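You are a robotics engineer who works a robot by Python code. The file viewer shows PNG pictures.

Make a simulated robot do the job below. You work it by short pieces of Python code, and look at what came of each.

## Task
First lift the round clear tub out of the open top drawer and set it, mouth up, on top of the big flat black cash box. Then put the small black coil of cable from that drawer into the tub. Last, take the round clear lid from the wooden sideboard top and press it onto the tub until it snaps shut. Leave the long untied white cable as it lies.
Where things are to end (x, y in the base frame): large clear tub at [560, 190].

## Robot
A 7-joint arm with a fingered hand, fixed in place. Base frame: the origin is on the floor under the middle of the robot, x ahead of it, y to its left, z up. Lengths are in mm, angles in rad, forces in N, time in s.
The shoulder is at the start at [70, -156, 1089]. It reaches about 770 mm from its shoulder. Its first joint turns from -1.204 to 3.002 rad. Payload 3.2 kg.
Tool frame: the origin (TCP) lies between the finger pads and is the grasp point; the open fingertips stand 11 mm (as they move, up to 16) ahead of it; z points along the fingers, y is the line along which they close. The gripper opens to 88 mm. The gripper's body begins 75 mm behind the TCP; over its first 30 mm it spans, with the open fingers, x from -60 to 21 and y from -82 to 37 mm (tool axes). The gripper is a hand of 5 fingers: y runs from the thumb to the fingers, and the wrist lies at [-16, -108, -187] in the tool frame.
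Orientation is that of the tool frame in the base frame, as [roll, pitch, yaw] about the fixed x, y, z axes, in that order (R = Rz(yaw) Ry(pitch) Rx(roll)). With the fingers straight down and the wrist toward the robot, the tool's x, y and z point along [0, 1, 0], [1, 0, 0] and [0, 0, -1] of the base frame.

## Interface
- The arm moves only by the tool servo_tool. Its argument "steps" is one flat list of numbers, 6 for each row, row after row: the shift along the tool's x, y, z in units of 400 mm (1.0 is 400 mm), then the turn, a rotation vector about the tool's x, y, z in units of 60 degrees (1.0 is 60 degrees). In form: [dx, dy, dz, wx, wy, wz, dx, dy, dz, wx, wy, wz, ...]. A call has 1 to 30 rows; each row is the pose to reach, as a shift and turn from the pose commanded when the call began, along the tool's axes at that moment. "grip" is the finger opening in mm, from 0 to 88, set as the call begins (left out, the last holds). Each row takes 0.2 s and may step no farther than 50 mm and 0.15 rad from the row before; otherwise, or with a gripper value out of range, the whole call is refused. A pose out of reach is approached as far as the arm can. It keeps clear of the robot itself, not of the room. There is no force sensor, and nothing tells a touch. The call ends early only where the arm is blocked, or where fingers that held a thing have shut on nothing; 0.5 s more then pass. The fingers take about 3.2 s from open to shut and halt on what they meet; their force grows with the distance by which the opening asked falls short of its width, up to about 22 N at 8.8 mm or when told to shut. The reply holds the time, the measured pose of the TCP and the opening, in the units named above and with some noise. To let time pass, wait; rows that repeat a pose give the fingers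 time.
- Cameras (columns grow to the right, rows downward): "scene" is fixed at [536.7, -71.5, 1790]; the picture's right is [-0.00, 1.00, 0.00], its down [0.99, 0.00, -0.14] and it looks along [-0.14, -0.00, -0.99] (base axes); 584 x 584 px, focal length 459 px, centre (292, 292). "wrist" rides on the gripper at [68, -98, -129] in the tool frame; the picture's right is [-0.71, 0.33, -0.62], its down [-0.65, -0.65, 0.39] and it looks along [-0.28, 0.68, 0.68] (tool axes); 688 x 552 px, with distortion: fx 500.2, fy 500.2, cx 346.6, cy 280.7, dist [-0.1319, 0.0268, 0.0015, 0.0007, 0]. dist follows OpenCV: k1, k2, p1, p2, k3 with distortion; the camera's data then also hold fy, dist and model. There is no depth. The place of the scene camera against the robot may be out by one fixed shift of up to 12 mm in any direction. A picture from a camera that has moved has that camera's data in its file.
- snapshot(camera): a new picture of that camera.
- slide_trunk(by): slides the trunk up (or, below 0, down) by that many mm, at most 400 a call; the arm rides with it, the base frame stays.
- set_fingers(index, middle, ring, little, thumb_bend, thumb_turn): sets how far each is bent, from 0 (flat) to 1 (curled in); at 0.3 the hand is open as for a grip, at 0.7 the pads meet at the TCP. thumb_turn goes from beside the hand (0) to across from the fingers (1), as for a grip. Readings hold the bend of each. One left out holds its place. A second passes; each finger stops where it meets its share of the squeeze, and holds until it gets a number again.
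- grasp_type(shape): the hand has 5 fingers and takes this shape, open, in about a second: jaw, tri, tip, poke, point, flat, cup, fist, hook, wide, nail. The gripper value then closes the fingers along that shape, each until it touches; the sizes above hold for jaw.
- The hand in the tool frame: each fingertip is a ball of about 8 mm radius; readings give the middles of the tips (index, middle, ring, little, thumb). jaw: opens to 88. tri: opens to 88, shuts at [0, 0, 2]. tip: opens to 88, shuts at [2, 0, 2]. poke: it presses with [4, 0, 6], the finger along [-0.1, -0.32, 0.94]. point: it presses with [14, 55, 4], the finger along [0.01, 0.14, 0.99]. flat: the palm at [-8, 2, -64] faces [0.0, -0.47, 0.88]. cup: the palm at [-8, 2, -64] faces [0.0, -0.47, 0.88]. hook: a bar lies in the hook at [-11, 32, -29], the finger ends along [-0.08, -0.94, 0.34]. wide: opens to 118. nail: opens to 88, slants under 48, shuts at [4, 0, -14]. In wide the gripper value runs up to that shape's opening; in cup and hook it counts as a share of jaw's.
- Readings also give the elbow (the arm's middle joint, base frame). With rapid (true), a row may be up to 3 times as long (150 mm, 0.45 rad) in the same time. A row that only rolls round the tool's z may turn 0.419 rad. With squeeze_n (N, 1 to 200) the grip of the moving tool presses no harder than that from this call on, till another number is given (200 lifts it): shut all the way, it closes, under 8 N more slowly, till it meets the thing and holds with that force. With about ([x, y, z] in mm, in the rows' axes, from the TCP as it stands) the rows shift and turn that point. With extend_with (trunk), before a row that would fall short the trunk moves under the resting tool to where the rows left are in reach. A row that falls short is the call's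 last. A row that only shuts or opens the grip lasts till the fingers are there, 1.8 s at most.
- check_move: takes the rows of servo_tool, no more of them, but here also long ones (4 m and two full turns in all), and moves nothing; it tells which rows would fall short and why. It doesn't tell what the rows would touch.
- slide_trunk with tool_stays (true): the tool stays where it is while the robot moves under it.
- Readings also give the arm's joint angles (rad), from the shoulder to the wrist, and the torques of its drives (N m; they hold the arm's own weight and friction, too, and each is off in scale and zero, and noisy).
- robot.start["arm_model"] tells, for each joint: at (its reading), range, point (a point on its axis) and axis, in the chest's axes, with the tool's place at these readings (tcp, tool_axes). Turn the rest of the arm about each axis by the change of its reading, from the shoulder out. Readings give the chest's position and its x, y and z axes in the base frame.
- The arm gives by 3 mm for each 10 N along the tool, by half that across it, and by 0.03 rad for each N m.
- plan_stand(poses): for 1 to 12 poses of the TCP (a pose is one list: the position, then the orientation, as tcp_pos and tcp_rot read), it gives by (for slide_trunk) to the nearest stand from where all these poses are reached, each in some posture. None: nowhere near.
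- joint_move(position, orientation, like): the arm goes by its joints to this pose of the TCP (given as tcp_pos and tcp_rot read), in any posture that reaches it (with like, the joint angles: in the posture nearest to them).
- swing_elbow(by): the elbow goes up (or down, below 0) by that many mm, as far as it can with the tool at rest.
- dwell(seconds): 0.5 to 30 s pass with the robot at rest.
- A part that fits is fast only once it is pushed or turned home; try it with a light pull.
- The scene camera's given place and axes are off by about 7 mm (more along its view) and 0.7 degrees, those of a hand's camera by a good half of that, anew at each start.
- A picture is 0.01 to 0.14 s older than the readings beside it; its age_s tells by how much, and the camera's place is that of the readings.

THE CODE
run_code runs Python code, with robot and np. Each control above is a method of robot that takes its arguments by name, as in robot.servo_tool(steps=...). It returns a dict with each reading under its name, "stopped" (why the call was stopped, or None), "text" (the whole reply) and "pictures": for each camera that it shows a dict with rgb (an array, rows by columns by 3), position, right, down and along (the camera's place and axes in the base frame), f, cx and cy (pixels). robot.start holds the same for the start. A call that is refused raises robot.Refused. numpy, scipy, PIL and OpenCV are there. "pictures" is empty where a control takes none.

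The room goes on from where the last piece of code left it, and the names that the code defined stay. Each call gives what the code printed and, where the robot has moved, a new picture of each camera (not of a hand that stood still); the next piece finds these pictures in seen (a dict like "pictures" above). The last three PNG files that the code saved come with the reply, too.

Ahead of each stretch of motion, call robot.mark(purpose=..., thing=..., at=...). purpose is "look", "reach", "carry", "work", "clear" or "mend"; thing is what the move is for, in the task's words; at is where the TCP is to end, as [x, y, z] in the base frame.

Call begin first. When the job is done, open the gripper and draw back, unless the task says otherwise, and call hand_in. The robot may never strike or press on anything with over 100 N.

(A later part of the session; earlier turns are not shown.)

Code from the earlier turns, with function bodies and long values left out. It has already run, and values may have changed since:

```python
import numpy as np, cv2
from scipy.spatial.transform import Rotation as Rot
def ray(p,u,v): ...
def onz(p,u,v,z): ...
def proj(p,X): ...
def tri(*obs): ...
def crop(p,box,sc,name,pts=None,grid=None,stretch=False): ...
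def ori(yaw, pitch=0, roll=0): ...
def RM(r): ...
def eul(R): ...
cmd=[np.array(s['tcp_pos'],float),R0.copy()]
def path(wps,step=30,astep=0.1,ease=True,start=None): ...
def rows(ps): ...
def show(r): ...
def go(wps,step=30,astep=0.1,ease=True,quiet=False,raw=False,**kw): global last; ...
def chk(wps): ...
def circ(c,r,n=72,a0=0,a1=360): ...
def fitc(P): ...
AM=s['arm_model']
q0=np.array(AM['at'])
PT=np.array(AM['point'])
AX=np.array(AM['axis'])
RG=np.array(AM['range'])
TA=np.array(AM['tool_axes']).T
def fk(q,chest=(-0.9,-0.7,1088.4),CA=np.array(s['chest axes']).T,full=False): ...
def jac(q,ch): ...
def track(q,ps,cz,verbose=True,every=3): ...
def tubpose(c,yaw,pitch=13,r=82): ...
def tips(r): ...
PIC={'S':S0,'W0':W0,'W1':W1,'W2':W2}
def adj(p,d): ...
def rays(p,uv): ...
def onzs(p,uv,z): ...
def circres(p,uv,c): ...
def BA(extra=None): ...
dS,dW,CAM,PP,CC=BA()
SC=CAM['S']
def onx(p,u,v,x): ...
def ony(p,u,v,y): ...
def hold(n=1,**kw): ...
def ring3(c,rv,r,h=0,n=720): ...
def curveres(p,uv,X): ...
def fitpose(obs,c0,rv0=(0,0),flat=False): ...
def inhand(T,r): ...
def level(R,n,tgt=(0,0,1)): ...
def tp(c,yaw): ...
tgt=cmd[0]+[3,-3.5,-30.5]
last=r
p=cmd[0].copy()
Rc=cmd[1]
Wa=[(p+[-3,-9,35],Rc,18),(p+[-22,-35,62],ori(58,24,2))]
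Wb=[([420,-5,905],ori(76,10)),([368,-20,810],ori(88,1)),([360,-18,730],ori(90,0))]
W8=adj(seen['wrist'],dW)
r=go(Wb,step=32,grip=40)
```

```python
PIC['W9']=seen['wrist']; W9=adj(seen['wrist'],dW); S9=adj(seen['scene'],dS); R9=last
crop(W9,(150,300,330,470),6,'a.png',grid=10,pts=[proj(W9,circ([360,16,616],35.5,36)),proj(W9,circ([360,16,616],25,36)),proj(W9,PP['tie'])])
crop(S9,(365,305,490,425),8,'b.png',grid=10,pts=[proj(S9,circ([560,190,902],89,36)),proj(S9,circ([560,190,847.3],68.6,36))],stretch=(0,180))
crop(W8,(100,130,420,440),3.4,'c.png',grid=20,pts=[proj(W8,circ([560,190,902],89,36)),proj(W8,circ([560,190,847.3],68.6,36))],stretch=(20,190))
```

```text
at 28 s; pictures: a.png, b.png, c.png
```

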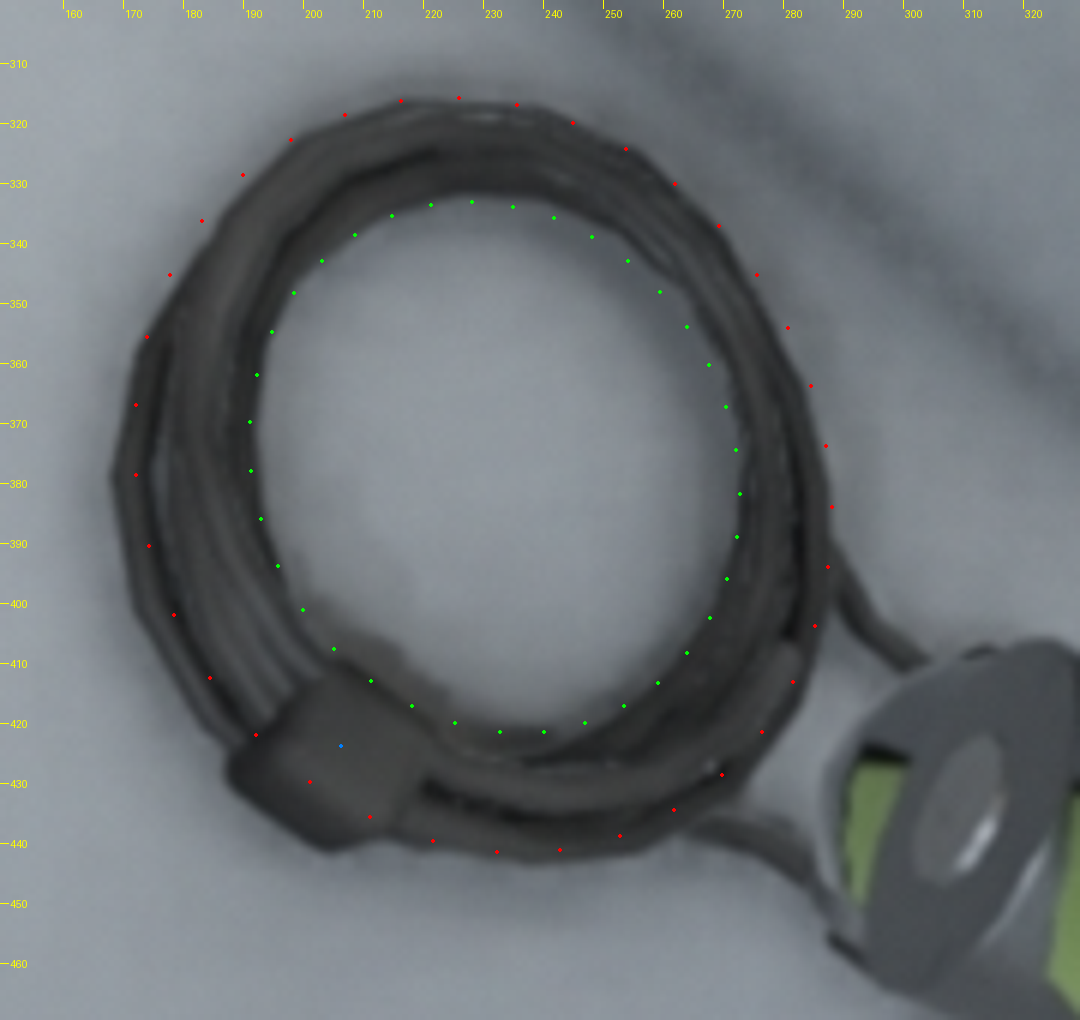

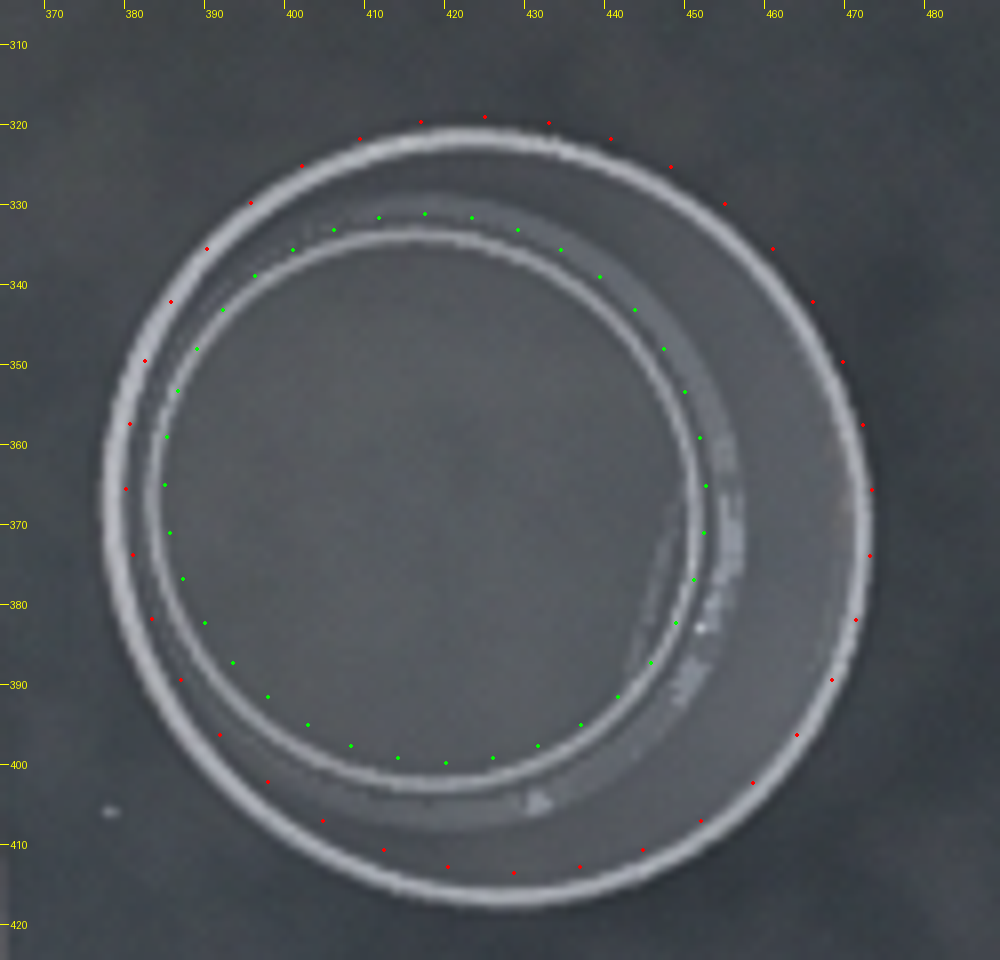

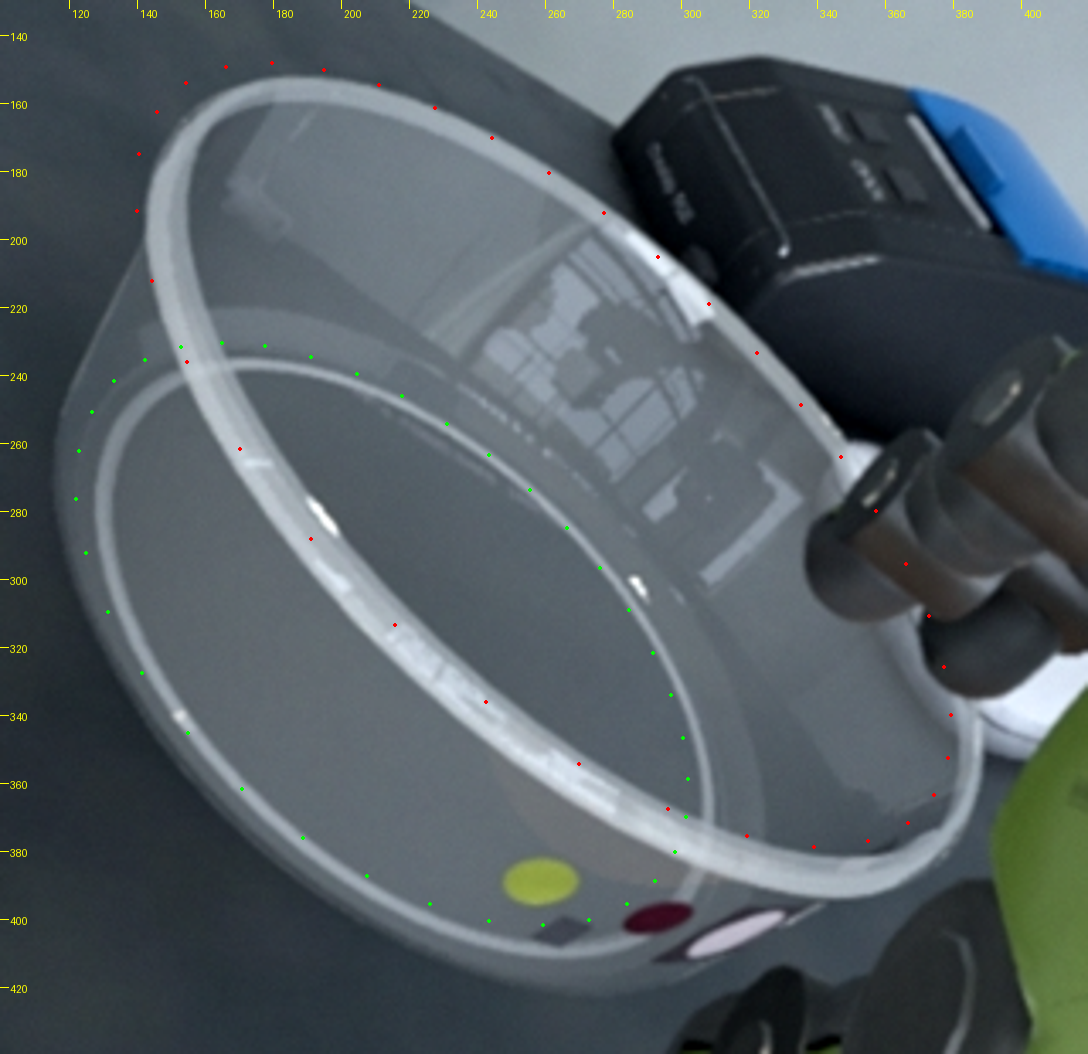

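```python
robot.mark(purpose="reach",thing="small black coil of cable",at=[359,-16,621])
r=go([([359,-16.5,650],ori(90,0),26),([359,-16.5,620.5],ori(90,0),14)]); print(r['fingertips'])
```

```text
{'stopped': None, 'clock': 29.9, 'tcp_pos': [357.4, -15.2, 623.0], 'tcp_rot': [3.14, -0.005, 3.137], 'opening': 41.0, 'bend': [0.52, 0.53, 0.95, 0.96, 0.51, 1.0], 'joint angles': [1.761, -0.086, 0.035, 1.665, -1.611, 0.627, 0.164], 'joint torques': [11.34, -0.32, 0.63, -1.06, -0.01, 0.79, 0.14], 'elbow': [320.0, -132.9, 1107.8], 'chest position': [0.8, -0.0, 1088.2]}
err [-1.6  1.3  2.5] [ 0.002  0.005 -0.005]
[[8.7, 26.6, 3.2], [-9.9, 26.9, 2.9], [-27.9, -3.8, -46.7], [-41.3, -5.8, -53.3], [0.2, -29.2, 1.9]]
at 30 s; pictures: scene, wrist
```

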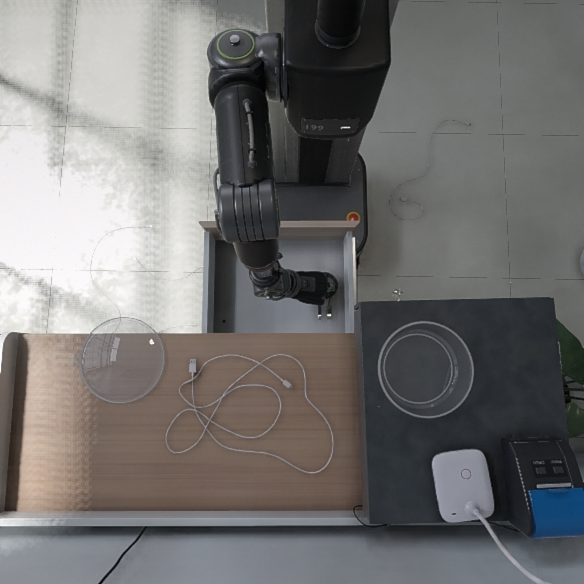

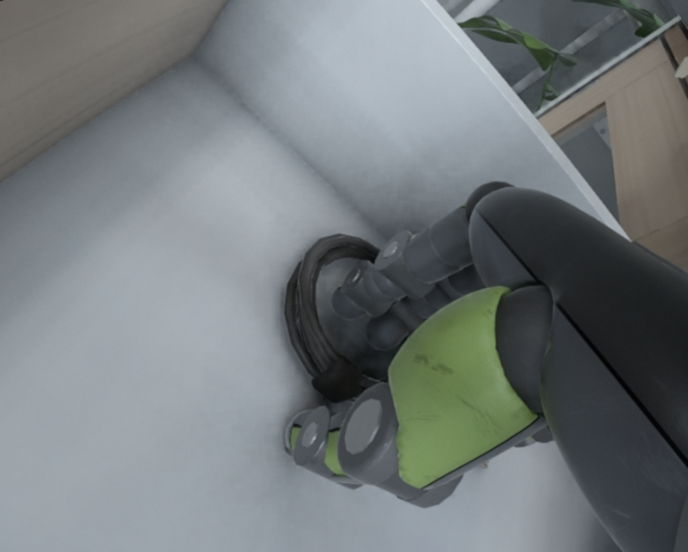

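```python
PIC['W10']=seen['wrist']; R10=last
r=go([(np.array([361,-16.5,617.5]),ori(90,0))]*2,raw=True)
r=hold(1,grip=0,squeeze_n=12); print(r['fingertips'])
robot.mark(purpose="carry",thing="small black coil of cable",at=[358,-24,680])
r=go([([358,-24,680],ori(90,0))],step=14); print(r['fingertips'])
```

```text
{'stopped': None, 'clock': 30.7, 'tcp_pos': [359.8, -14.1, 622.1], 'tcp_rot': [-3.137, -0.006, 3.135], 'opening': 39.5, 'bend': [0.52, 0.53, 0.95, 0.96, 0.53, 0.99], 'joint angles': [1.761, -0.094, 0.033, 1.656, -1.616, 0.623, 0.185], 'joint torques': [10.53, -0.98, -0.1, -1.13, 0.2, -0.18, -0.11], 'elbow': [318.5, -129.8, 1109.1], 'chest position': [-1.6, -0.4, 1088.1]}
err [-1.2  2.4  4.6] [-0.005  0.006 -0.007]
{'stopped': None, 'clock': 33.1, 'tcp_pos': [359.9, -15.8, 622.4], 'tcp_rot': [-3.133, 0.0, 3.138], 'opening': 4.9, 'bend': [0.71, 0.7, 0.98, 0.99, 0.63, 1.0], 'joint angles': [1.763, -0.093, 0.033, 1.66, -1.611, 0.618, 0.173], 'joint torques': [9.09, -1.31, 1.53, -1.13, 0.04, 0.56, 0.0], 'elbow': [319.2, -130.8, 1107.8], 'chest position': [-1.3, -0.7, 1088.0]}
err [-1.1  0.7  4.9] [-0.009  0.    -0.004]
[[10.3, 4.3, -0.2], [-9.8, 7.8, 3.3], [-28.2, -3.6, -51.2], [-41.4, -6.2, -55.9], [-0.9, -17.6, 3.4]]
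{'stopped': None, 'clock': 34.8, 'tcp_pos': [357.2, -22.5, 679.8], 'tcp_rot': [-3.139, -0.001, 3.14], 'opening': 4.3, 'bend': [0.71, 0.7, 1.0, 1.0, 0.63, 1.0], 'joint angles': [1.993, -0.094, 0.024, 1.866, -1.637, 0.658, 0.208], 'joint torques': [12.39, -0.27, 0.3, -1.05, -0.01, 0.92, 0.16], 'elbow': [306.8, -132.2, 1162.9], 'chest position': [1.3, -1.3, 1089.1]}
err [-0.8  1.5 -0.2] [-0.003  0.001 -0.002]
[[9.7, 5.3, 0.5], [-9.8, 7.8, 3.3], [-28.2, -4.1, -55.2], [-42.1, -5.8, -59.2], [-1.1, -16.8, 2.5]]
at 35 s; pictures: scene, wrist
```

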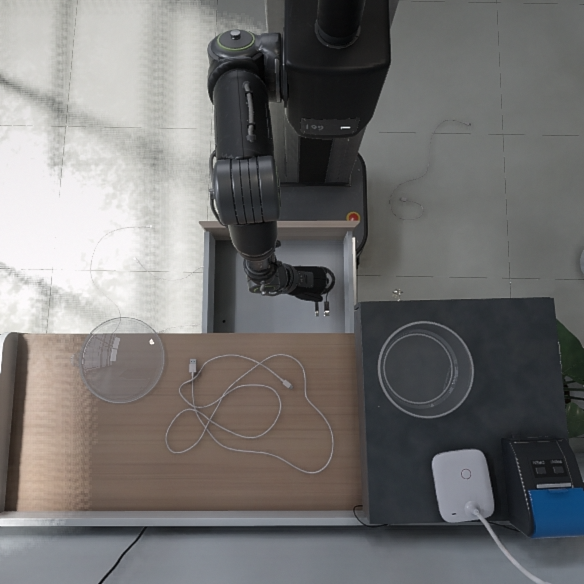

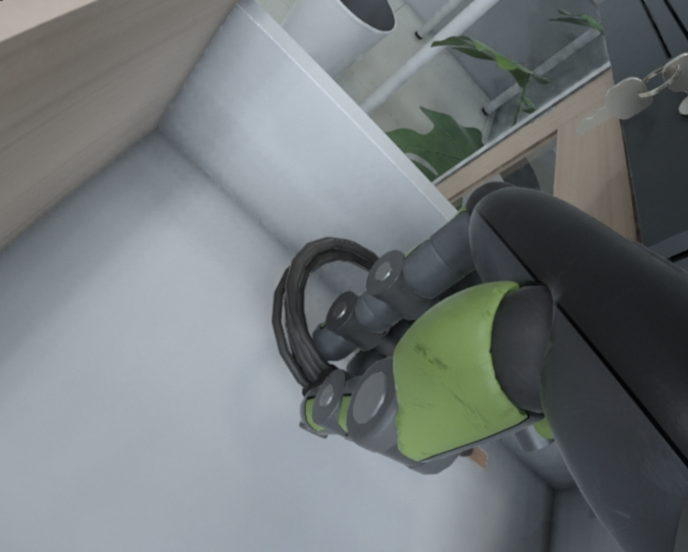

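```python
W11=adj(seen['wrist'],dW); S11=adj(seen['scene'],dS); R11=last
def T2B(r,X): return np.atleast_2d(X)@RM(r).T+np.array(r['tcp_pos'])
def B2T(r,X): return (np.atleast_2d(X)-np.array(r['tcp_pos']))@RM(r)
X=tri((S11,316.7,317),(W11,486,463)); print(X,B2T(R11,X[0]))
rg=T2B(R11,circ([0,27,3],35.5,36))
crop(S11,(290,255,350,325),14,'a.png',grid=10,pts=[proj(S11,rg)],stretch=(0,160))
crop(W11,(250,210,570,490),3.4,'b.png',grid=20,pts=[proj(W11,rg)],stretch=(20,190))
for n,uv in dict(th1=(326,397),th2=(371,397),th3=(400,457),th4=(525,420),i1=(340,308),i2=(383,272)).items():
    o,d=ray(W11,*uv); o=B2T(R11,o)[0]; d=d@RM(R11); print(n,[ (o+d*(x-o[0])/d[0]).round() for x in (8,14,20)])
```

```text
(array([447.4,  -5.9, 669. ]), [0.1, 0.1]) [[-90.18420247  16.77134679  10.66637477]]
th1 [array([  8., -23., -12.]), array([ 14., -30., -23.]), array([ 20., -38., -35.])]
th2 [array([  8., -29., -35.]), array([ 14., -36., -45.]), array([ 20., -43., -54.])]
th3 [array([  8., -50., -54.]), array([ 14., -55., -62.]), array([ 20., -60., -69.])]
th4 [array([  8., -48., -84.]), array([ 14., -53., -88.]), array([ 20., -58., -93.])]
i1 [array([ 8., 27.,  9.]), array([14., 14., -5.]), array([ 20.,   1., -19.])]
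i2 [array([  8.,  35., -12.]), array([ 14.,  22., -24.]), array([ 20.,   8., -36.])]
at 35 s; pictures: a.png, b.png
```

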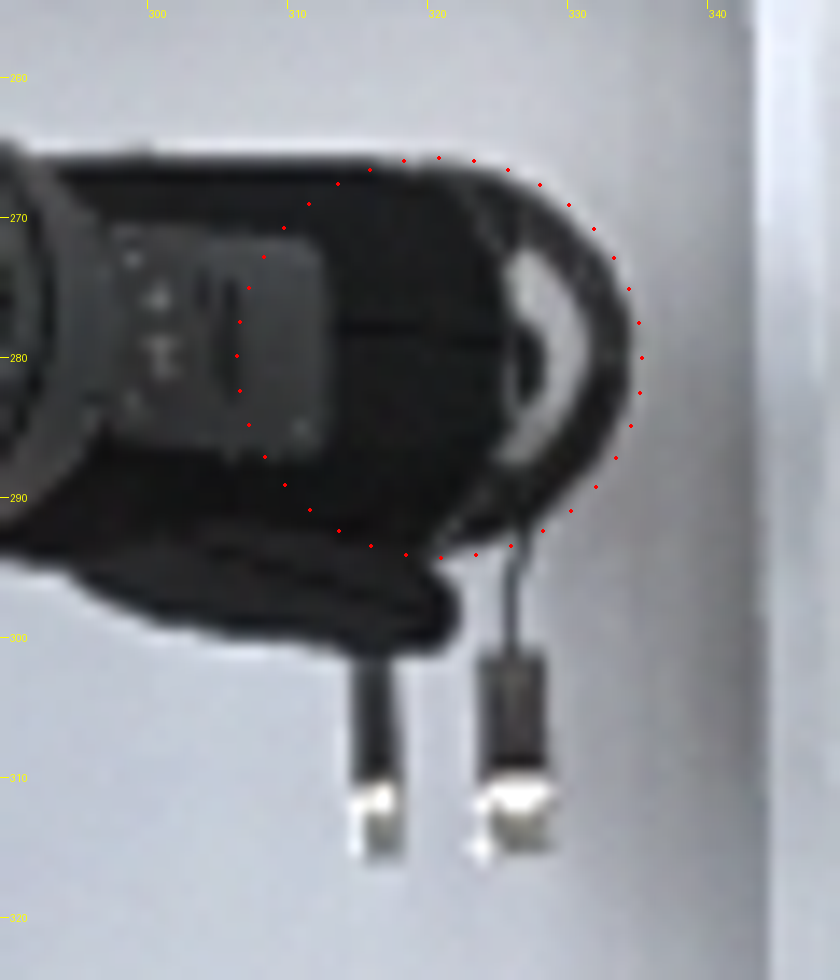

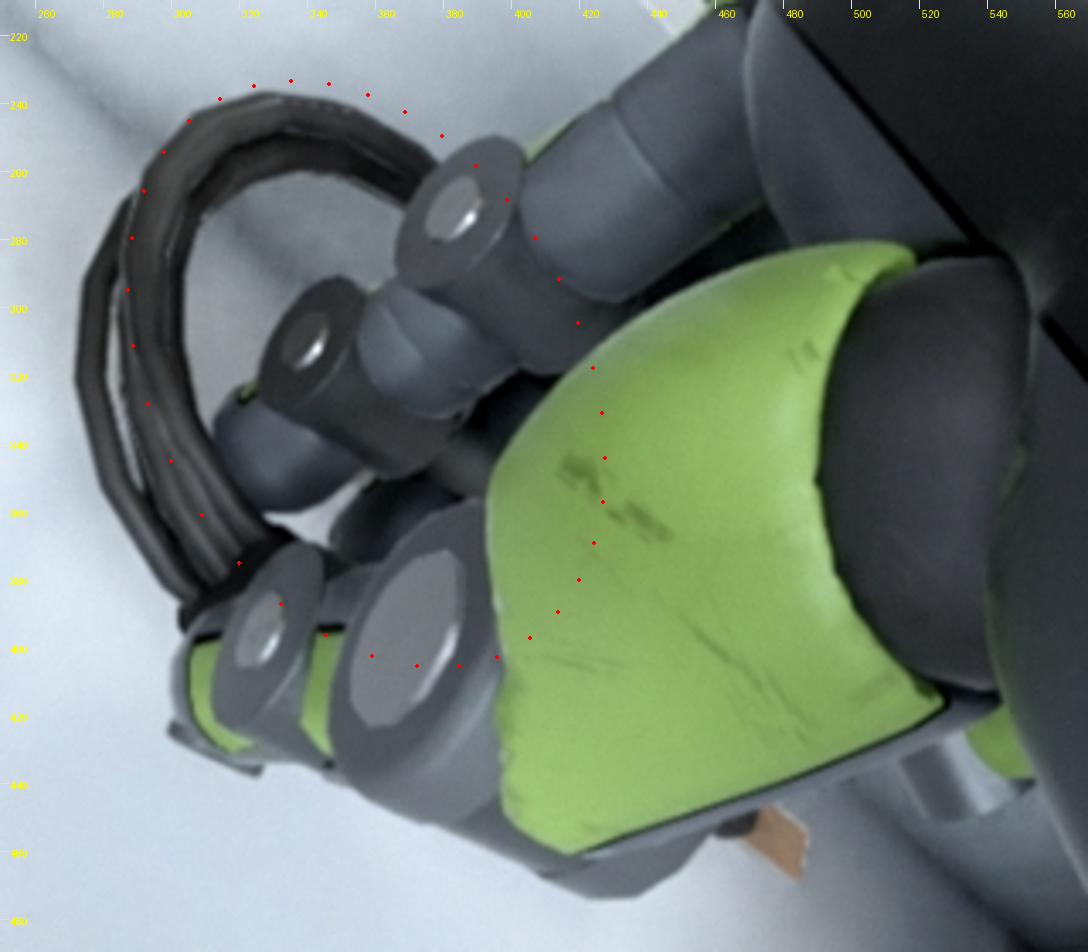

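```python
TUB=np.array([565,187.5,902.])
Rp=ori(72,0); pp=np.r_[TUB[:2],0]-Rp@[-28,19,0]+[0,-1.5,0]
W=[([360,-30,840],ori(86,0)),([400,10,920],ori(82,0)),([480,110,950],ori(76,0)),(pp+[-6,-10,946],Rp),(pp+[0,0,930],Rp)]
chk(W+[(pp+[0,0,862],Rp)])
robot.mark(purpose="carry",thing="small black coil of cable",at=[float(x) for x in (pp+[0,0,862]).round()])
r=go(W,step=26); print(r['fingertips'])
```

```text
every row is in reach
fingertips at the last pose, as now bent (base frame): [[524.0, 186.0, 863.0], [544.0, 183.0, 860.0], [557.0, 166.0, 918.0], [570.0, 160.0, 922.0], [527.0, 162.0, 860.0]]
{'stopped': None, 'clock': 41.4, 'tcp_pos': [531.3, 178.3, 931.6], 'tcp_rot': [3.14, -0.002, 2.834], 'opening': 4.8, 'bend': [0.71, 0.7, 1.0, 1.0, 0.63, 1.0], 'joint angles': [2.278, -0.309, 0.382, 1.108, -2.602, 0.737, 2.002], 'joint torques': [14.55, 3.8, 1.15, -5.18, 0.55, -0.4, 0.06], 'elbow': [263.1, -74.4, 1219.1], 'chest position': [1.5, -0.2, 1088.4]}
err [-1.2  1.7  1.6] [0.002 0.001 0.007]
[[9.3, 4.3, -0.5], [-9.4, 7.4, 2.6], [-28.4, -3.1, -56.3], [-42.0, -5.3, -60.7], [1.2, -18.1, 3.8]]
at 41 s; pictures: scene, wrist
```

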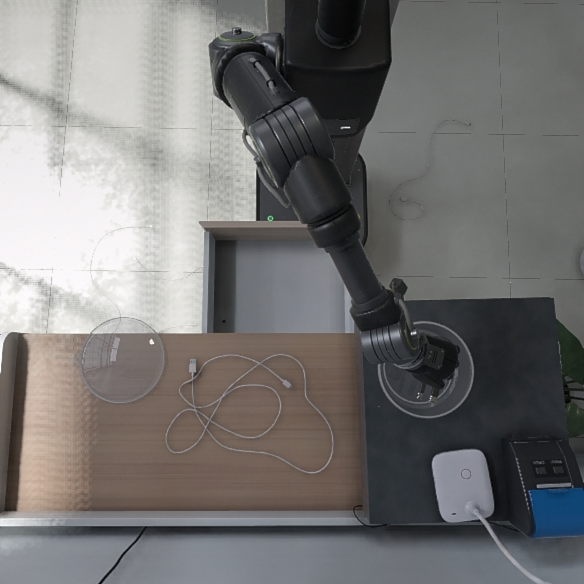

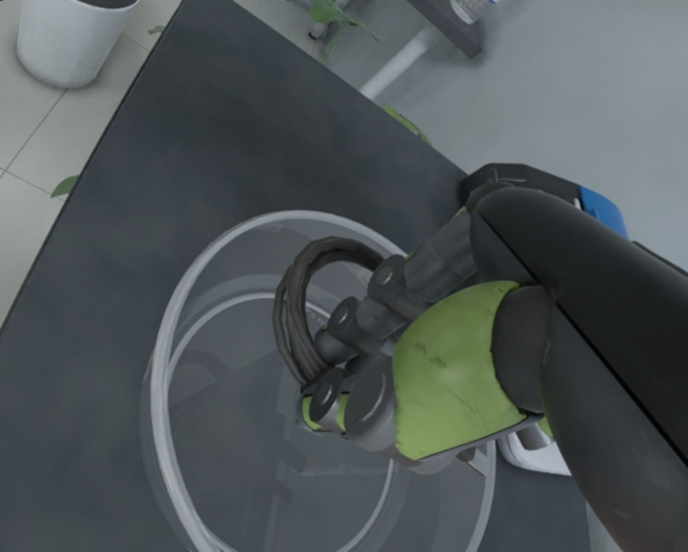

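```python
PIC['W12']=seen['wrist']; R12=last
r=go([(pp+[0,0,861.5],Rp)],step=16); print(r['fingertips'])
robot.mark(purpose="clear",thing="small black coil of cable",at=[float(x) for x in (pp+[0,0,945]).round()])
r=hold(1,grip=34); print(r['fingertips'])
```

```text
{'stopped': None, 'clock': 43.3, 'tcp_pos': [531.0, 178.1, 862.8], 'tcp_rot': [3.14, -0.002, 2.834], 'opening': 4.9, 'bend': [0.71, 0.7, 1.0, 1.0, 0.63, 1.0], 'joint angles': [2.122, -0.312, 0.377, 1.103, -2.597, 0.614, 1.911], 'joint torques': [14.19, 2.48, 1.68, -4.38, 0.28, -0.11, 0.12], 'elbow': [282.0, -70.8, 1186.4], 'chest position': [1.3, -0.3, 1088.2]}
err [-1.5  1.5  1.3] [0.002 0.001 0.007]
[[9.3, 4.3, -0.5], [-9.0, 7.2, 2.5], [-28.4, -3.1, -56.3], [-42.0, -5.3, -60.7], [0.1, -17.0, 2.8]]
{'stopped': None, 'clock': 45.2, 'tcp_pos': [530.8, 178.0, 862.5], 'tcp_rot': [3.14, -0.002, 2.834], 'opening': 35.1, 'bend': [0.56, 0.56, 0.96, 0.97, 0.55, 1.0], 'joint angles': [2.122, -0.312, 0.377, 1.105, -2.597, 0.614, 1.911], 'joint torques': [14.04, 2.06, 1.6, -5.07, 0.45, -0.33, 0.05], 'elbow': [282.3, -67.7, 1188.4], 'chest position': [1.5, -0.2, 1088.1]}
err [-1.7  1.4  1. ] [0.002 0.001 0.007]
[[9.5, 23.4, 2.8], [-8.7, 22.5, 2.8], [-27.5, -5.1, -47.9], [-41.4, -6.3, -52.6], [-0.3, -22.8, 1.6]]
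at 45 s; pictures: scene, wrist
```

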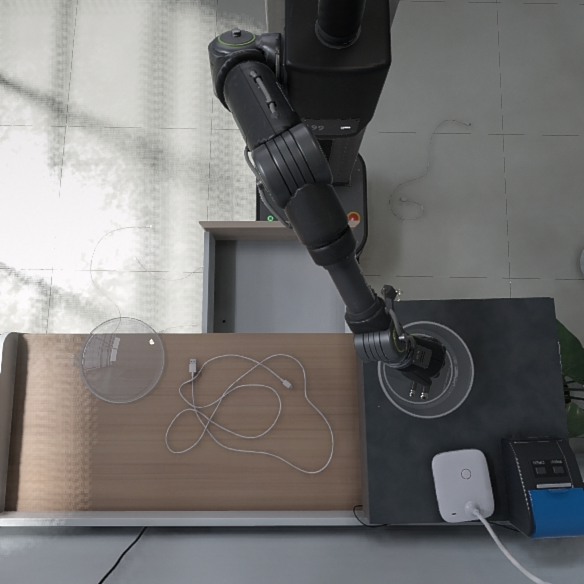

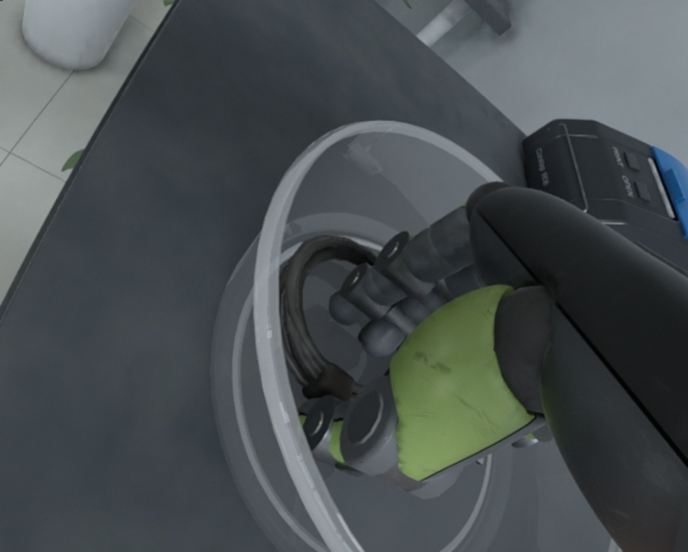

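```python
PIC['W13']=seen['wrist']; R13=last; S13=adj(seen['scene'],dS)
lidS=[(123,316.8),(145,323),(159,337),(163.6,356),(158,379),(142,397),(120,403),(98,395.5),(84,380),(78.7,359),(83,343),(100,323.5)]
for z in (750,756): print(fitc(onzs(SC,lidS,z)))
HA=np.array([0,0.6019,0.7986])
def up(yaw,pitch=0,roll=0):
    # thumb on top; tool z forward; pitch>0 tips upward
    B=np.array([[0,-1,0],[0,0,-1],[1,0,0]],float).T
    return Rot.from_euler('z',yaw,degrees=True).as_matrix()@Rot.from_euler('y',-pitch,degrees=True).as_matrix()@Rot.from_euler('x',roll,degrees=True).as_matrix()@B
def rolled(yaw,p,a): return ori(yaw,p)@Rot.from_rotvec(HA*np.radians(a)).as_matrix()
for sg in (-1,1):
    print('sign',sg)
    W=[(pp+[0,0,945],Rp),([500,40,960],rolled(50,8,sg*30)),([450,-200,900],rolled(22,16,sg*105)),([405,-430,800],rolled(0,16,sg*175)),([415,-450,755],up(0)),([467,-450,755],up(0)),([460,-440,850],up(2)),([470,-200,940],up(30)),([491,113,940],up(45)),([491,113,908],up(45))]
    q=track(last['joint angles'],path(W,40,0.14),1088.4,every=4)
    chk(W)
```

```text
(array([ 549. , -446.8]), np.float64(94.6), 1.07)
(array([ 549. , -444.7]), np.float64(94.0), 1.07)
sign -1
[532. 177. 881.] e 0.0 [ 2.17 -0.34  0.34  1.1  -2.53  0.66  1.91] el [ 275.  -64. 1198.] wr [ 515.   69. 1068.]
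[511.  87. 955.] e 0.0 [ 2.63 -0.1   0.36  1.7  -2.35  0.46  1.49] el [ 212. -121. 1291.] wr [ 450.  -15. 1135.]
[482. -46. 938.] e 0.0 [ 2.83  0.33  0.26  2.19 -2.34  0.07  0.69] el [ 168. -229. 1306.] wr [ 371. -116. 1110.]
[ 456. -172.  907.] e 55.4 [ 2.97  0.88 -0.23  2.48 -2.78 -0.24  0.  ] el [ 122. -351. 1235.] wr [ 291. -210. 1025.]
[ 432. -294.  859.] e 123.1 [ 2.97  1.09 -0.9   2.47 -2.49 -0.29 -1.26] el [ 126. -300. 1284.] wr [ 243. -290. 1004.]
[ 408. -417.  806.] e 0.0 [-0.71  2.45  2.4   2.05 -1.1   0.91 -2.77] el [ 202. -327. 1212.] wr [ 223. -400.  917.]
[ 464. -446.  792.] e 0.0 [-0.41  1.99  2.51  1.77 -1.39  0.42 -2.99] el [ 123. -389. 1158.] wr [ 277. -432.  900.]
[ 464. -348.  885.] e 0.0 [ 0.01  2.24  2.34  2.14 -1.59  0.3  -2.84] el [  87. -362. 1228.] wr [ 278. -373.  992.]
[ 470. -201.  940.] e 18.6 [ 0.12  2.27  2.57  2.36 -2.05  0.09 -2.39] el [  75. -355. 1238.] wr [ 294. -286. 1039.]
[480. -45. 940.] e 0.0 [ 0.76  1.31  2.23  2.4  -2.22 -0.78 -2.61] el [ 141. -389. 1038.] wr [ 322. -145. 1048.]
[491. 112. 940.] e 0.0 [ 1.18  0.72  1.81  2.14 -2.41 -0.95 -2.4 ] el [ 260. -298. 1016.] wr [ 347.   -9. 1048.]
[491. 113. 908.] e 0.0 [ 1.22  0.73  1.66  2.11 -2.5  -0.85 -2.31] el [ 261. -299. 1021.] wr [ 347.   -8. 1016.]
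would fall short: row 3, 9, 10 (row 3: joint 1 at its end (1 is at the shoulder); short by 64.0 mm and 0.279 rad; another posture of the arm reaches the last pose; with extend_with the robot looks for a place from which the rows are in reach)
fingertips at the last pose, as now bent (base frame): [[499.0, 110.0, 885.0], [486.0, 123.0, 886.0], [436.0, 100.0, 914.0], [423.0, 107.0, 915.0], [492.0, 116.0, 932.0]]
sign 1
[532. 177. 881.] e 0.0 [ 2.17 -0.34  0.34  1.1  -2.53  0.66  1.91] el [ 275.  -64. 1198.] wr [ 515.   69. 1068.]
[520. 124. 951.] e 0.0 [ 2.51 -0.21  0.3   1.47 -2.29  0.62  1.97] el [ 234.  -94. 1267.] wr [ 485.    4. 1127.]
[499.  37. 959.] e 0.0 [ 2.72  0.03  0.22  1.91 -2.02  0.41  2.  ] el [ 196. -156. 1304.] wr [ 428.  -89. 1120.]
[483. -43. 939.] e 0.0 [ 2.75  0.5   0.11  2.16 -1.68  0.2   1.75] el [ 178. -270. 1282.] wr [ 380. -176. 1075.]
[ 466. -122.  919.] e 0.0 [ 2.9   0.73 -0.21  2.31 -1.2   0.23  1.48] el [ 139. -325. 1258.] wr [ 329. -242. 1036.]
[ 450. -202.  899.] e 0.0 [ 2.93  0.64 -0.51  2.35 -1.19  0.44  1.92] el [ 133. -314. 1271.] wr [ 286. -290. 1009.]
[ 433. -288.  862.] e 0.0 [ 2.72  0.66 -0.69  2.26 -1.2   0.76  2.37] el [ 164. -321. 1249.] wr [ 247. -342.  958.]
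[ 416. -374.  824.] e 0.0 [ 2.62  0.79 -0.77  2.11 -1.19  0.83  2.85] el [ 167. -346. 1218.] wr [ 223. -386.  922.]
[ 420. -450.  755.] e 5.7 [ 2.97  1.3  -0.92  1.77 -1.45  0.46  3.  ] el [  94. -400. 1130.] wr [ 233. -434.  862.]
[ 461. -426.  855.] e 20.2 [ 2.97  0.96 -0.82  1.95 -1.53  0.4   3.  ] el [ 109. -371. 1209.] wr [ 267. -422.  954.]
[ 467. -278.  911.] e 25.3 [ 2.97  0.68 -0.64  2.27 -1.54  0.44  3.  ] el [ 123. -323. 1265.] wr [ 281. -331. 1006.]
[ 475. -125.  940.] e 52.1 [ 2.97  1.02 -0.22  2.43  0.66  0.15  1.2 ] el [ 117. -370. 1206.] wr [ 301. -215. 1020.]
[486.  33. 940.] e 0.0 [2.24 0.83 0.76 2.31 0.64 0.48 1.39] el [ 224. -326. 1185.] wr [ 334.  -78. 1048.]
[491. 113. 908.] e 0.0 [1.96 0.56 0.96 2.11 0.54 0.55 1.49] el [ 281. -268. 1158.] wr [ 348.   -8. 1016.]
would fall short: row 3, 4, 10 (row 3: joint 1 at its end (1 is at the shoulder); short by 94.0 mm and 0.628 rad; another posture of the arm reaches the last pose; with extend_with the robot looks for a place from which the rows are in reach)
fingertips at the last pose, as now bent (base frame): [[499.0, 110.0, 885.0], [486.0, 123.0, 886.0], [436.0, 100.0, 914.0], [423.0, 107.0, 915.0], [492.0, 116.0, 932.0]]
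at 45 s; pictures: scene, wrist
```

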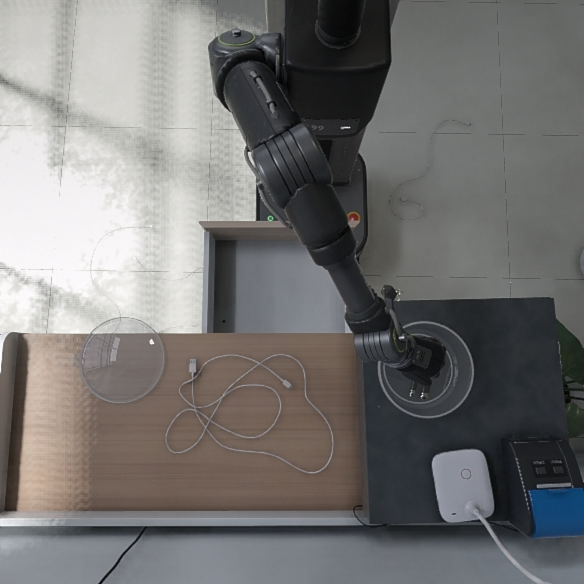

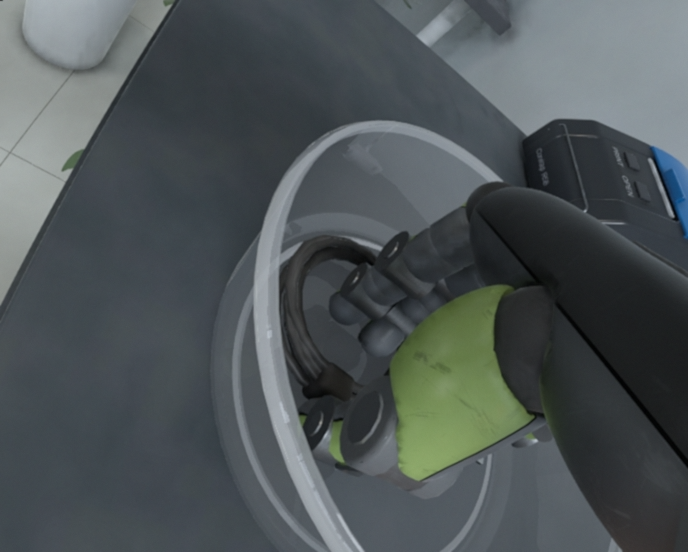

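```python
AXn=AX/np.linalg.norm(AX,axis=1)[:,None]
KK=[np.array([[0,-a[2],a[1]],[a[2],0,-a[0]],[-a[1],a[0],0]]) for a in AXn]; K2=[k@k for k in KK]; TC0=np.array(AM['tcp'])
def fk(q,chest=(0,0,1088.4),full=False):
    R=np.eye(3);t=np.array(chest,float);pts=np.zeros((7,3));axs=np.zeros((7,3))
    for i in range(7):
        pts[i]=R@PT[i]+t;axs[i]=R@AXn[i]; a=q[i]-q0[i]
        Ri=np.eye(3)+np.sin(a)*KK[i]+(1-np.cos(a))*K2[i]
        t=t+R@(PT[i]-Ri@PT[i]);R=R@Ri
    p=R@TC0+t; Rt=R@TA
    return (p,Rt,pts,axs) if full else (p,Rt)
def ikall(P,Rd,cz=1088.4,n=120,seed=0):
    rng=np.random.default_rng(seed); out=[]; ch=np.array([0,0,cz]); P=np.array(P,float)
    for k in range(n):
        q=rng.uniform(RG[:,0],RG[:,1]); q[1]=rng.uniform(-.3,1.3)
        for it in range(30):
            p,R,J,pts=jac(q,ch); e=np.r_[(P-p)/300,Rot.from_matrix(Rd@R.T).as_rotvec()]
            if np.linalg.norm(e)<1e-3: break
            d=J.T@np.linalg.solve(J@J.T+1e-3*np.eye(6),e); q=q+d/max(1,np.abs(d).max()/.7); q=(q+np.pi)%(2*np.pi)-np.pi; q[3]=np.clip(q[3],.1,2.6)
        else: continue
        m=np.minimum(q-RG[:,0],RG[:,1]-q).min()
        if m>0.03 and q[1]<1.57: out.append((q,m,pts[3]))
    return out
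def lst(P,Rd,cz=1088.4):
    o=sorted(ikall(P,Rd,cz),key=lambda a:(a[0][5]>0,a[0][0])); prev=None
    for q,m,el in o:
        if prev is None or np.abs(q-prev).max()>0.3: print('  ',q.round(2),round(m,2),el.round()); prev=q
for P,R in [([467,-447,755],up(0)),([500,-220,940],up(25)),([491,113,908],up(45))]:
    print(P); lst(P,R)
```

```text
[467, -447, 755]
   [-0.03  0.1  -2.28  1.66 -2.33 -1.13  2.18] 0.29 [  82. -202.  844.]
   [ 0.28 -0.1  -2.    1.66 -2.59 -1.32  1.93] 0.28 [ 151. -156.  852.]
   [ 1.31 -0.05 -1.05  1.66  2.83 -1.43  1.07] 0.03 [ 307. -167. 1011.]
   [ 1.61  0.19 -0.78  1.66  2.53 -1.29  0.78] 0.33 [ 311. -220. 1079.]
   [ 1.93  0.58 -0.53  1.66  2.2  -1.    0.46] 0.66 [ 266. -301. 1137.]
   [ 2.4   1.2  -0.38  1.66  1.82 -0.49  0.11] 0.57 [ 143. -390. 1131.]
   [-0.15  0.22 -2.38  1.66  0.92  1.02 -0.86] 0.18 [  55. -227.  850.]
   [ 0.27 -0.09 -2.01  1.66  0.56  1.32 -1.21] 0.31 [ 149. -157.  852.]
   [ 0.63 -0.19 -1.68  1.66  0.28  1.44 -1.49] 0.21 [ 219. -134.  889.]
   [ 1.02 -0.16 -1.32  1.66 -0.05  1.48 -1.81] 0.24 [ 279. -140.  952.]
   [ 1.36 -0.02 -1.01  1.66 -0.36  1.42 -2.12] 0.39 [ 310. -174. 1022.]
   [ 1.74  0.32 -0.68  1.66 -0.74  1.2  -2.49] 0.51 [ 300. -250. 1106.]
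   [ 2.04  0.73 -0.46  1.66 -1.04  0.88 -2.78] 0.22 [ 238. -330. 1146.]
[500, -220, 940]
   [ 2.68 -0.   -0.49  2.27  1.9  -0.88  0.64] 0.25 [ 203. -167. 1300.]
   [-0.88  1.28 -2.34  2.27  1.32  0.69  0.06] 0.22 [  42. -398. 1041.]
   [ 0.33 -0.31 -2.53  2.27  0.37  1.86 -0.88] 0.04 [169. -95. 867.]
   [ 2.55 -0.22 -0.57  2.27 -1.14  1.08 -2.4 ] 0.18 [ 227. -114. 1279.]
[491, 113, 908]
   [ 0.56  0.49  2.29  2.12 -2.62 -1.13 -2.81] 0.19 [ 206. -252.  904.]
   [ 0.87  0.66  1.99  2.12 -2.54 -0.99 -2.55] 0.33 [ 239. -286.  962.]
   [ 1.22  0.73  1.66  2.12 -2.5  -0.85 -2.31] 0.36 [ 262. -299. 1022.]
   [ 1.62  0.7   1.28  2.12 -2.51 -0.7  -2.01] 0.35 [ 277. -293. 1092.]
   [ 1.91  0.59  1.    2.12 -2.59 -0.58 -1.71] 0.27 [ 281. -273. 1148.]
   [ 2.16  0.41  0.78  2.12 -2.78 -0.47 -1.28] 0.08 [ 276. -236. 1203.]
   [ 2.61 -0.28  0.41  2.12  2.64 -0.53  0.28] 0.12 [ 211.  -75. 1279.]
   [0.46 0.41 2.37 2.12 0.49 1.18 0.24] 0.2 [ 193. -236.  887.]
   [0.92 0.68 1.95 2.12 0.61 0.97 0.63] 0.4 [ 243. -289.  970.]
   [1.23 0.73 1.65 2.12 0.64 0.85 0.84] 0.4 [ 262. -299. 1024.]
   [1.57 0.71 1.32 2.12 0.64 0.72 1.09] 0.4 [ 276. -295. 1083.]
   [1.88 0.61 1.03 2.12 0.57 0.59 1.39] 0.4 [ 281. -276. 1142.]
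   [2.09 0.48 0.84 2.12 0.44 0.5  1.7 ] 0.4 [ 279. -250. 1186.]
   [2.28 0.29 0.67 2.12 0.19 0.43 2.17] 0.4 [ 269. -209. 1230.]
   [ 2.42  0.09  0.55  2.12 -0.11  0.42  2.68] 0.32 [ 252. -161. 1260.]
   [ 2.59 -0.24  0.42  2.12 -0.47  0.51 -2.94] 0.06 [ 217.  -85. 1279.]
at 45 s; pictures: none, as the robot has not moved
```

```python
def tubedge(yaw,z,d=105): return (np.r_[TUB[:2]-d*np.array([np.cos(np.radians(yaw)),np.sin(np.radians(yaw))]),z],up(yaw))
Wgo=[(pp+[0,0,945],Rp),([540,40,960],rolled(60,8,-25)),([520,-200,900],rolled(40,16,-100)),([430,-410,830],rolled(10,16,-170)),([400,-450,790],up(0))]
Wg=[([415,-447,755],up(0)),([467,-447,755],up(0))]
for yw in (55,70,85):
    print('yaw',yw)
    W=Wgo+Wg+[([470,-440,830],up(8)),([510,-220,940],up(45)),tubedge(yw,940),tubedge(yw,908),tubedge(yw,905,140)]
    q=track(last['joint angles'],path(W,40,0.14),1088.4,every=4,verbose=yw==70); print(q.round(2))
    chk(W)
```

```text
yaw 55
[ 2.57 -0.15  0.23  2.14 -0.99  0.65 -2.72]
every row is in reach
fingertips at the last pose, as now bent (base frame): [[493.0, 72.0, 882.0], [478.0, 82.0, 883.0], [433.0, 51.0, 911.0], [419.0, 55.0, 912.0], [485.0, 76.0, 929.0]]
yaw 70
[532. 177. 881.] e 0.0 [ 2.17 -0.34  0.34  1.11 -2.53  0.66  1.91] el [ 275.  -64. 1198.] wr [ 515.   69. 1068.]
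[538.  83. 955.] e 0.0 [ 2.51 -0.09  0.31  1.51 -2.38  0.61  1.45] el [ 236. -124. 1272.] wr [ 489.  -29. 1134.]
[533. -47. 938.] e 0.0 [ 2.65  0.26  0.19  1.88 -2.32  0.4   0.58] el [ 206. -214. 1289.] wr [ 440. -143. 1109.]
[ 523. -166.  908.] e 0.0 [ 2.75  0.71 -0.04  2.06 -2.35  0.26 -0.39] el [ 166. -318. 1251.] wr [ 389. -250. 1056.]
[ 484. -285.  872.] e 8.9 [ 2.97  0.89 -0.5   2.12 -2.16  0.24 -1.41] el [ 118. -357. 1228.] wr [ 322. -335. 1003.]
[ 433. -403.  832.] e 0.0 [ 2.74  0.83 -0.79  2.   -1.5   0.66 -2.61] el [ 146. -351. 1223.] wr [ 249. -416.  945.]
[ 461. -447.  755.] e 0.0 [ 2.18  0.92 -0.42  1.68 -1.16  0.74 -2.9 ] el [ 199. -360. 1148.] wr [ 275. -431.  863.]
[ 482. -372.  864.] e 0.0 [ 2.41  0.47 -0.68  1.89 -1.43  0.96 -2.59] el [ 227. -283. 1234.] wr [ 301. -419.  972.]
[ 508. -232.  934.] e 0.0 [ 2.52  0.12 -0.58  1.98 -1.61  1.1  -2.44] el [ 231. -200. 1274.] wr [ 360. -347. 1042.]
[519. -75. 940.] e 0.0 [ 2.57 -0.05 -0.24  2.02 -1.56  0.97 -2.41] el [ 226. -149. 1283.] wr [ 403. -223. 1048.]
[529.  83. 940.] e 0.0 [ 2.48 -0.1   0.15  1.81 -1.66  0.75 -2.25] el [ 242. -126. 1267.] wr [ 448.  -87. 1048.]
[517.  56. 905.] e 0.0 [ 2.39  0.05  0.16  1.85 -1.71  0.69 -2.4 ] el [ 258. -164. 1252.] wr [ 438. -114. 1013.]
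[ 2.39  0.05  0.16  1.85 -1.71  0.69 -2.4 ]
every row is in reach
fingertips at the last pose, as now bent (base frame): [[526.0, 57.0, 882.0], [509.0, 63.0, 883.0], [474.0, 22.0, 911.0], [459.0, 22.0, 912.0], [517.0, 59.0, 929.0]]
yaw 85
[ 2.18 -0.03  0.03  1.4  -2.    1.04 -2.2 ]
would fall short: row 10, 11, 12 (row 10: joint 7 at its end (1 is at the shoulder); short by 77.0 mm and 1.449 rad; another posture of the arm reaches the last pose; with extend_with the robot looks for a place from which the rows are in reach)
fingertips at the last pose, as now bent (base frame): [[561.0, 52.0, 882.0], [543.0, 53.0, 883.0], [520.0, 4.0, 911.0], [506.0, 0.0, 912.0], [552.0, 52.0, 929.0]]
at 45 s; pictures: scene, wrist
```

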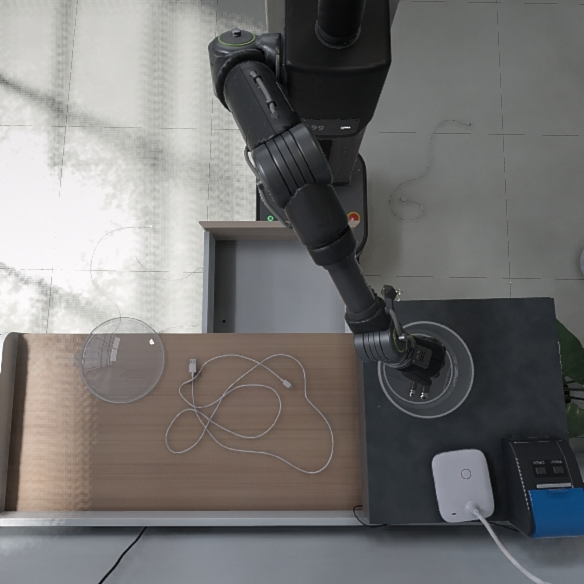

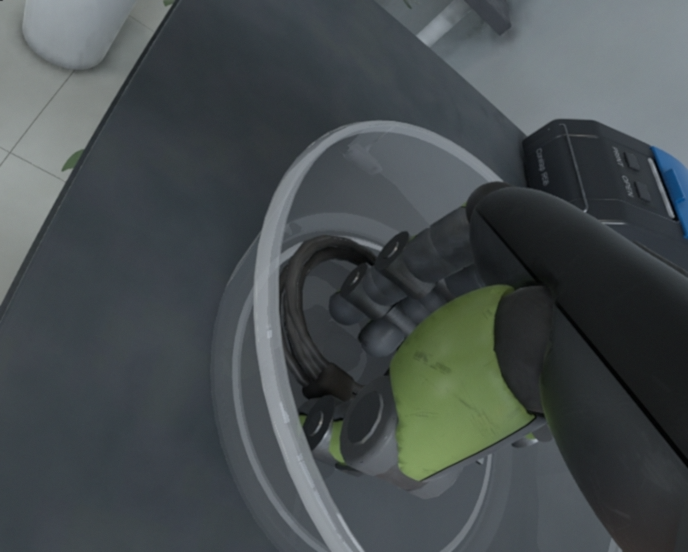

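```python
robot.mark(purpose="clear",thing="small black coil of cable",at=[float(x) for x in (pp+[0,-3,945]).round()])
r=go([(pp+[-1,-3,885],Rp,14),(pp+[0,-3,945],Rp)],step=26); R14=r
PIC['W14']=robot.snapshot(camera='wrist')['pictures']['wrist']; crop(PIC['W14'],(0,0,688,552),1.5,'a.png',grid=20)
```

```text
{'stopped': None, 'clock': 47.1, 'tcp_pos': [531.8, 175.7, 947.5], 'tcp_rot': [3.14, -0.002, 2.834], 'opening': 36.0, 'bend': [0.55, 0.55, 0.95, 0.96, 0.54, 1.0], 'joint angles': [2.313, -0.304, 0.379, 1.114, -2.595, 0.766, 2.011], 'joint torques': [13.93, 3.38, 0.61, -4.98, 0.55, -0.36, 0.05], 'elbow': [256.3, -71.0, 1226.2], 'chest position': [0.8, 0.4, 1088.9]}
err [-0.7  2.1  2.5] [0.002 0.001 0.007]
at 47 s; pictures: scene, wrist, a.png
```

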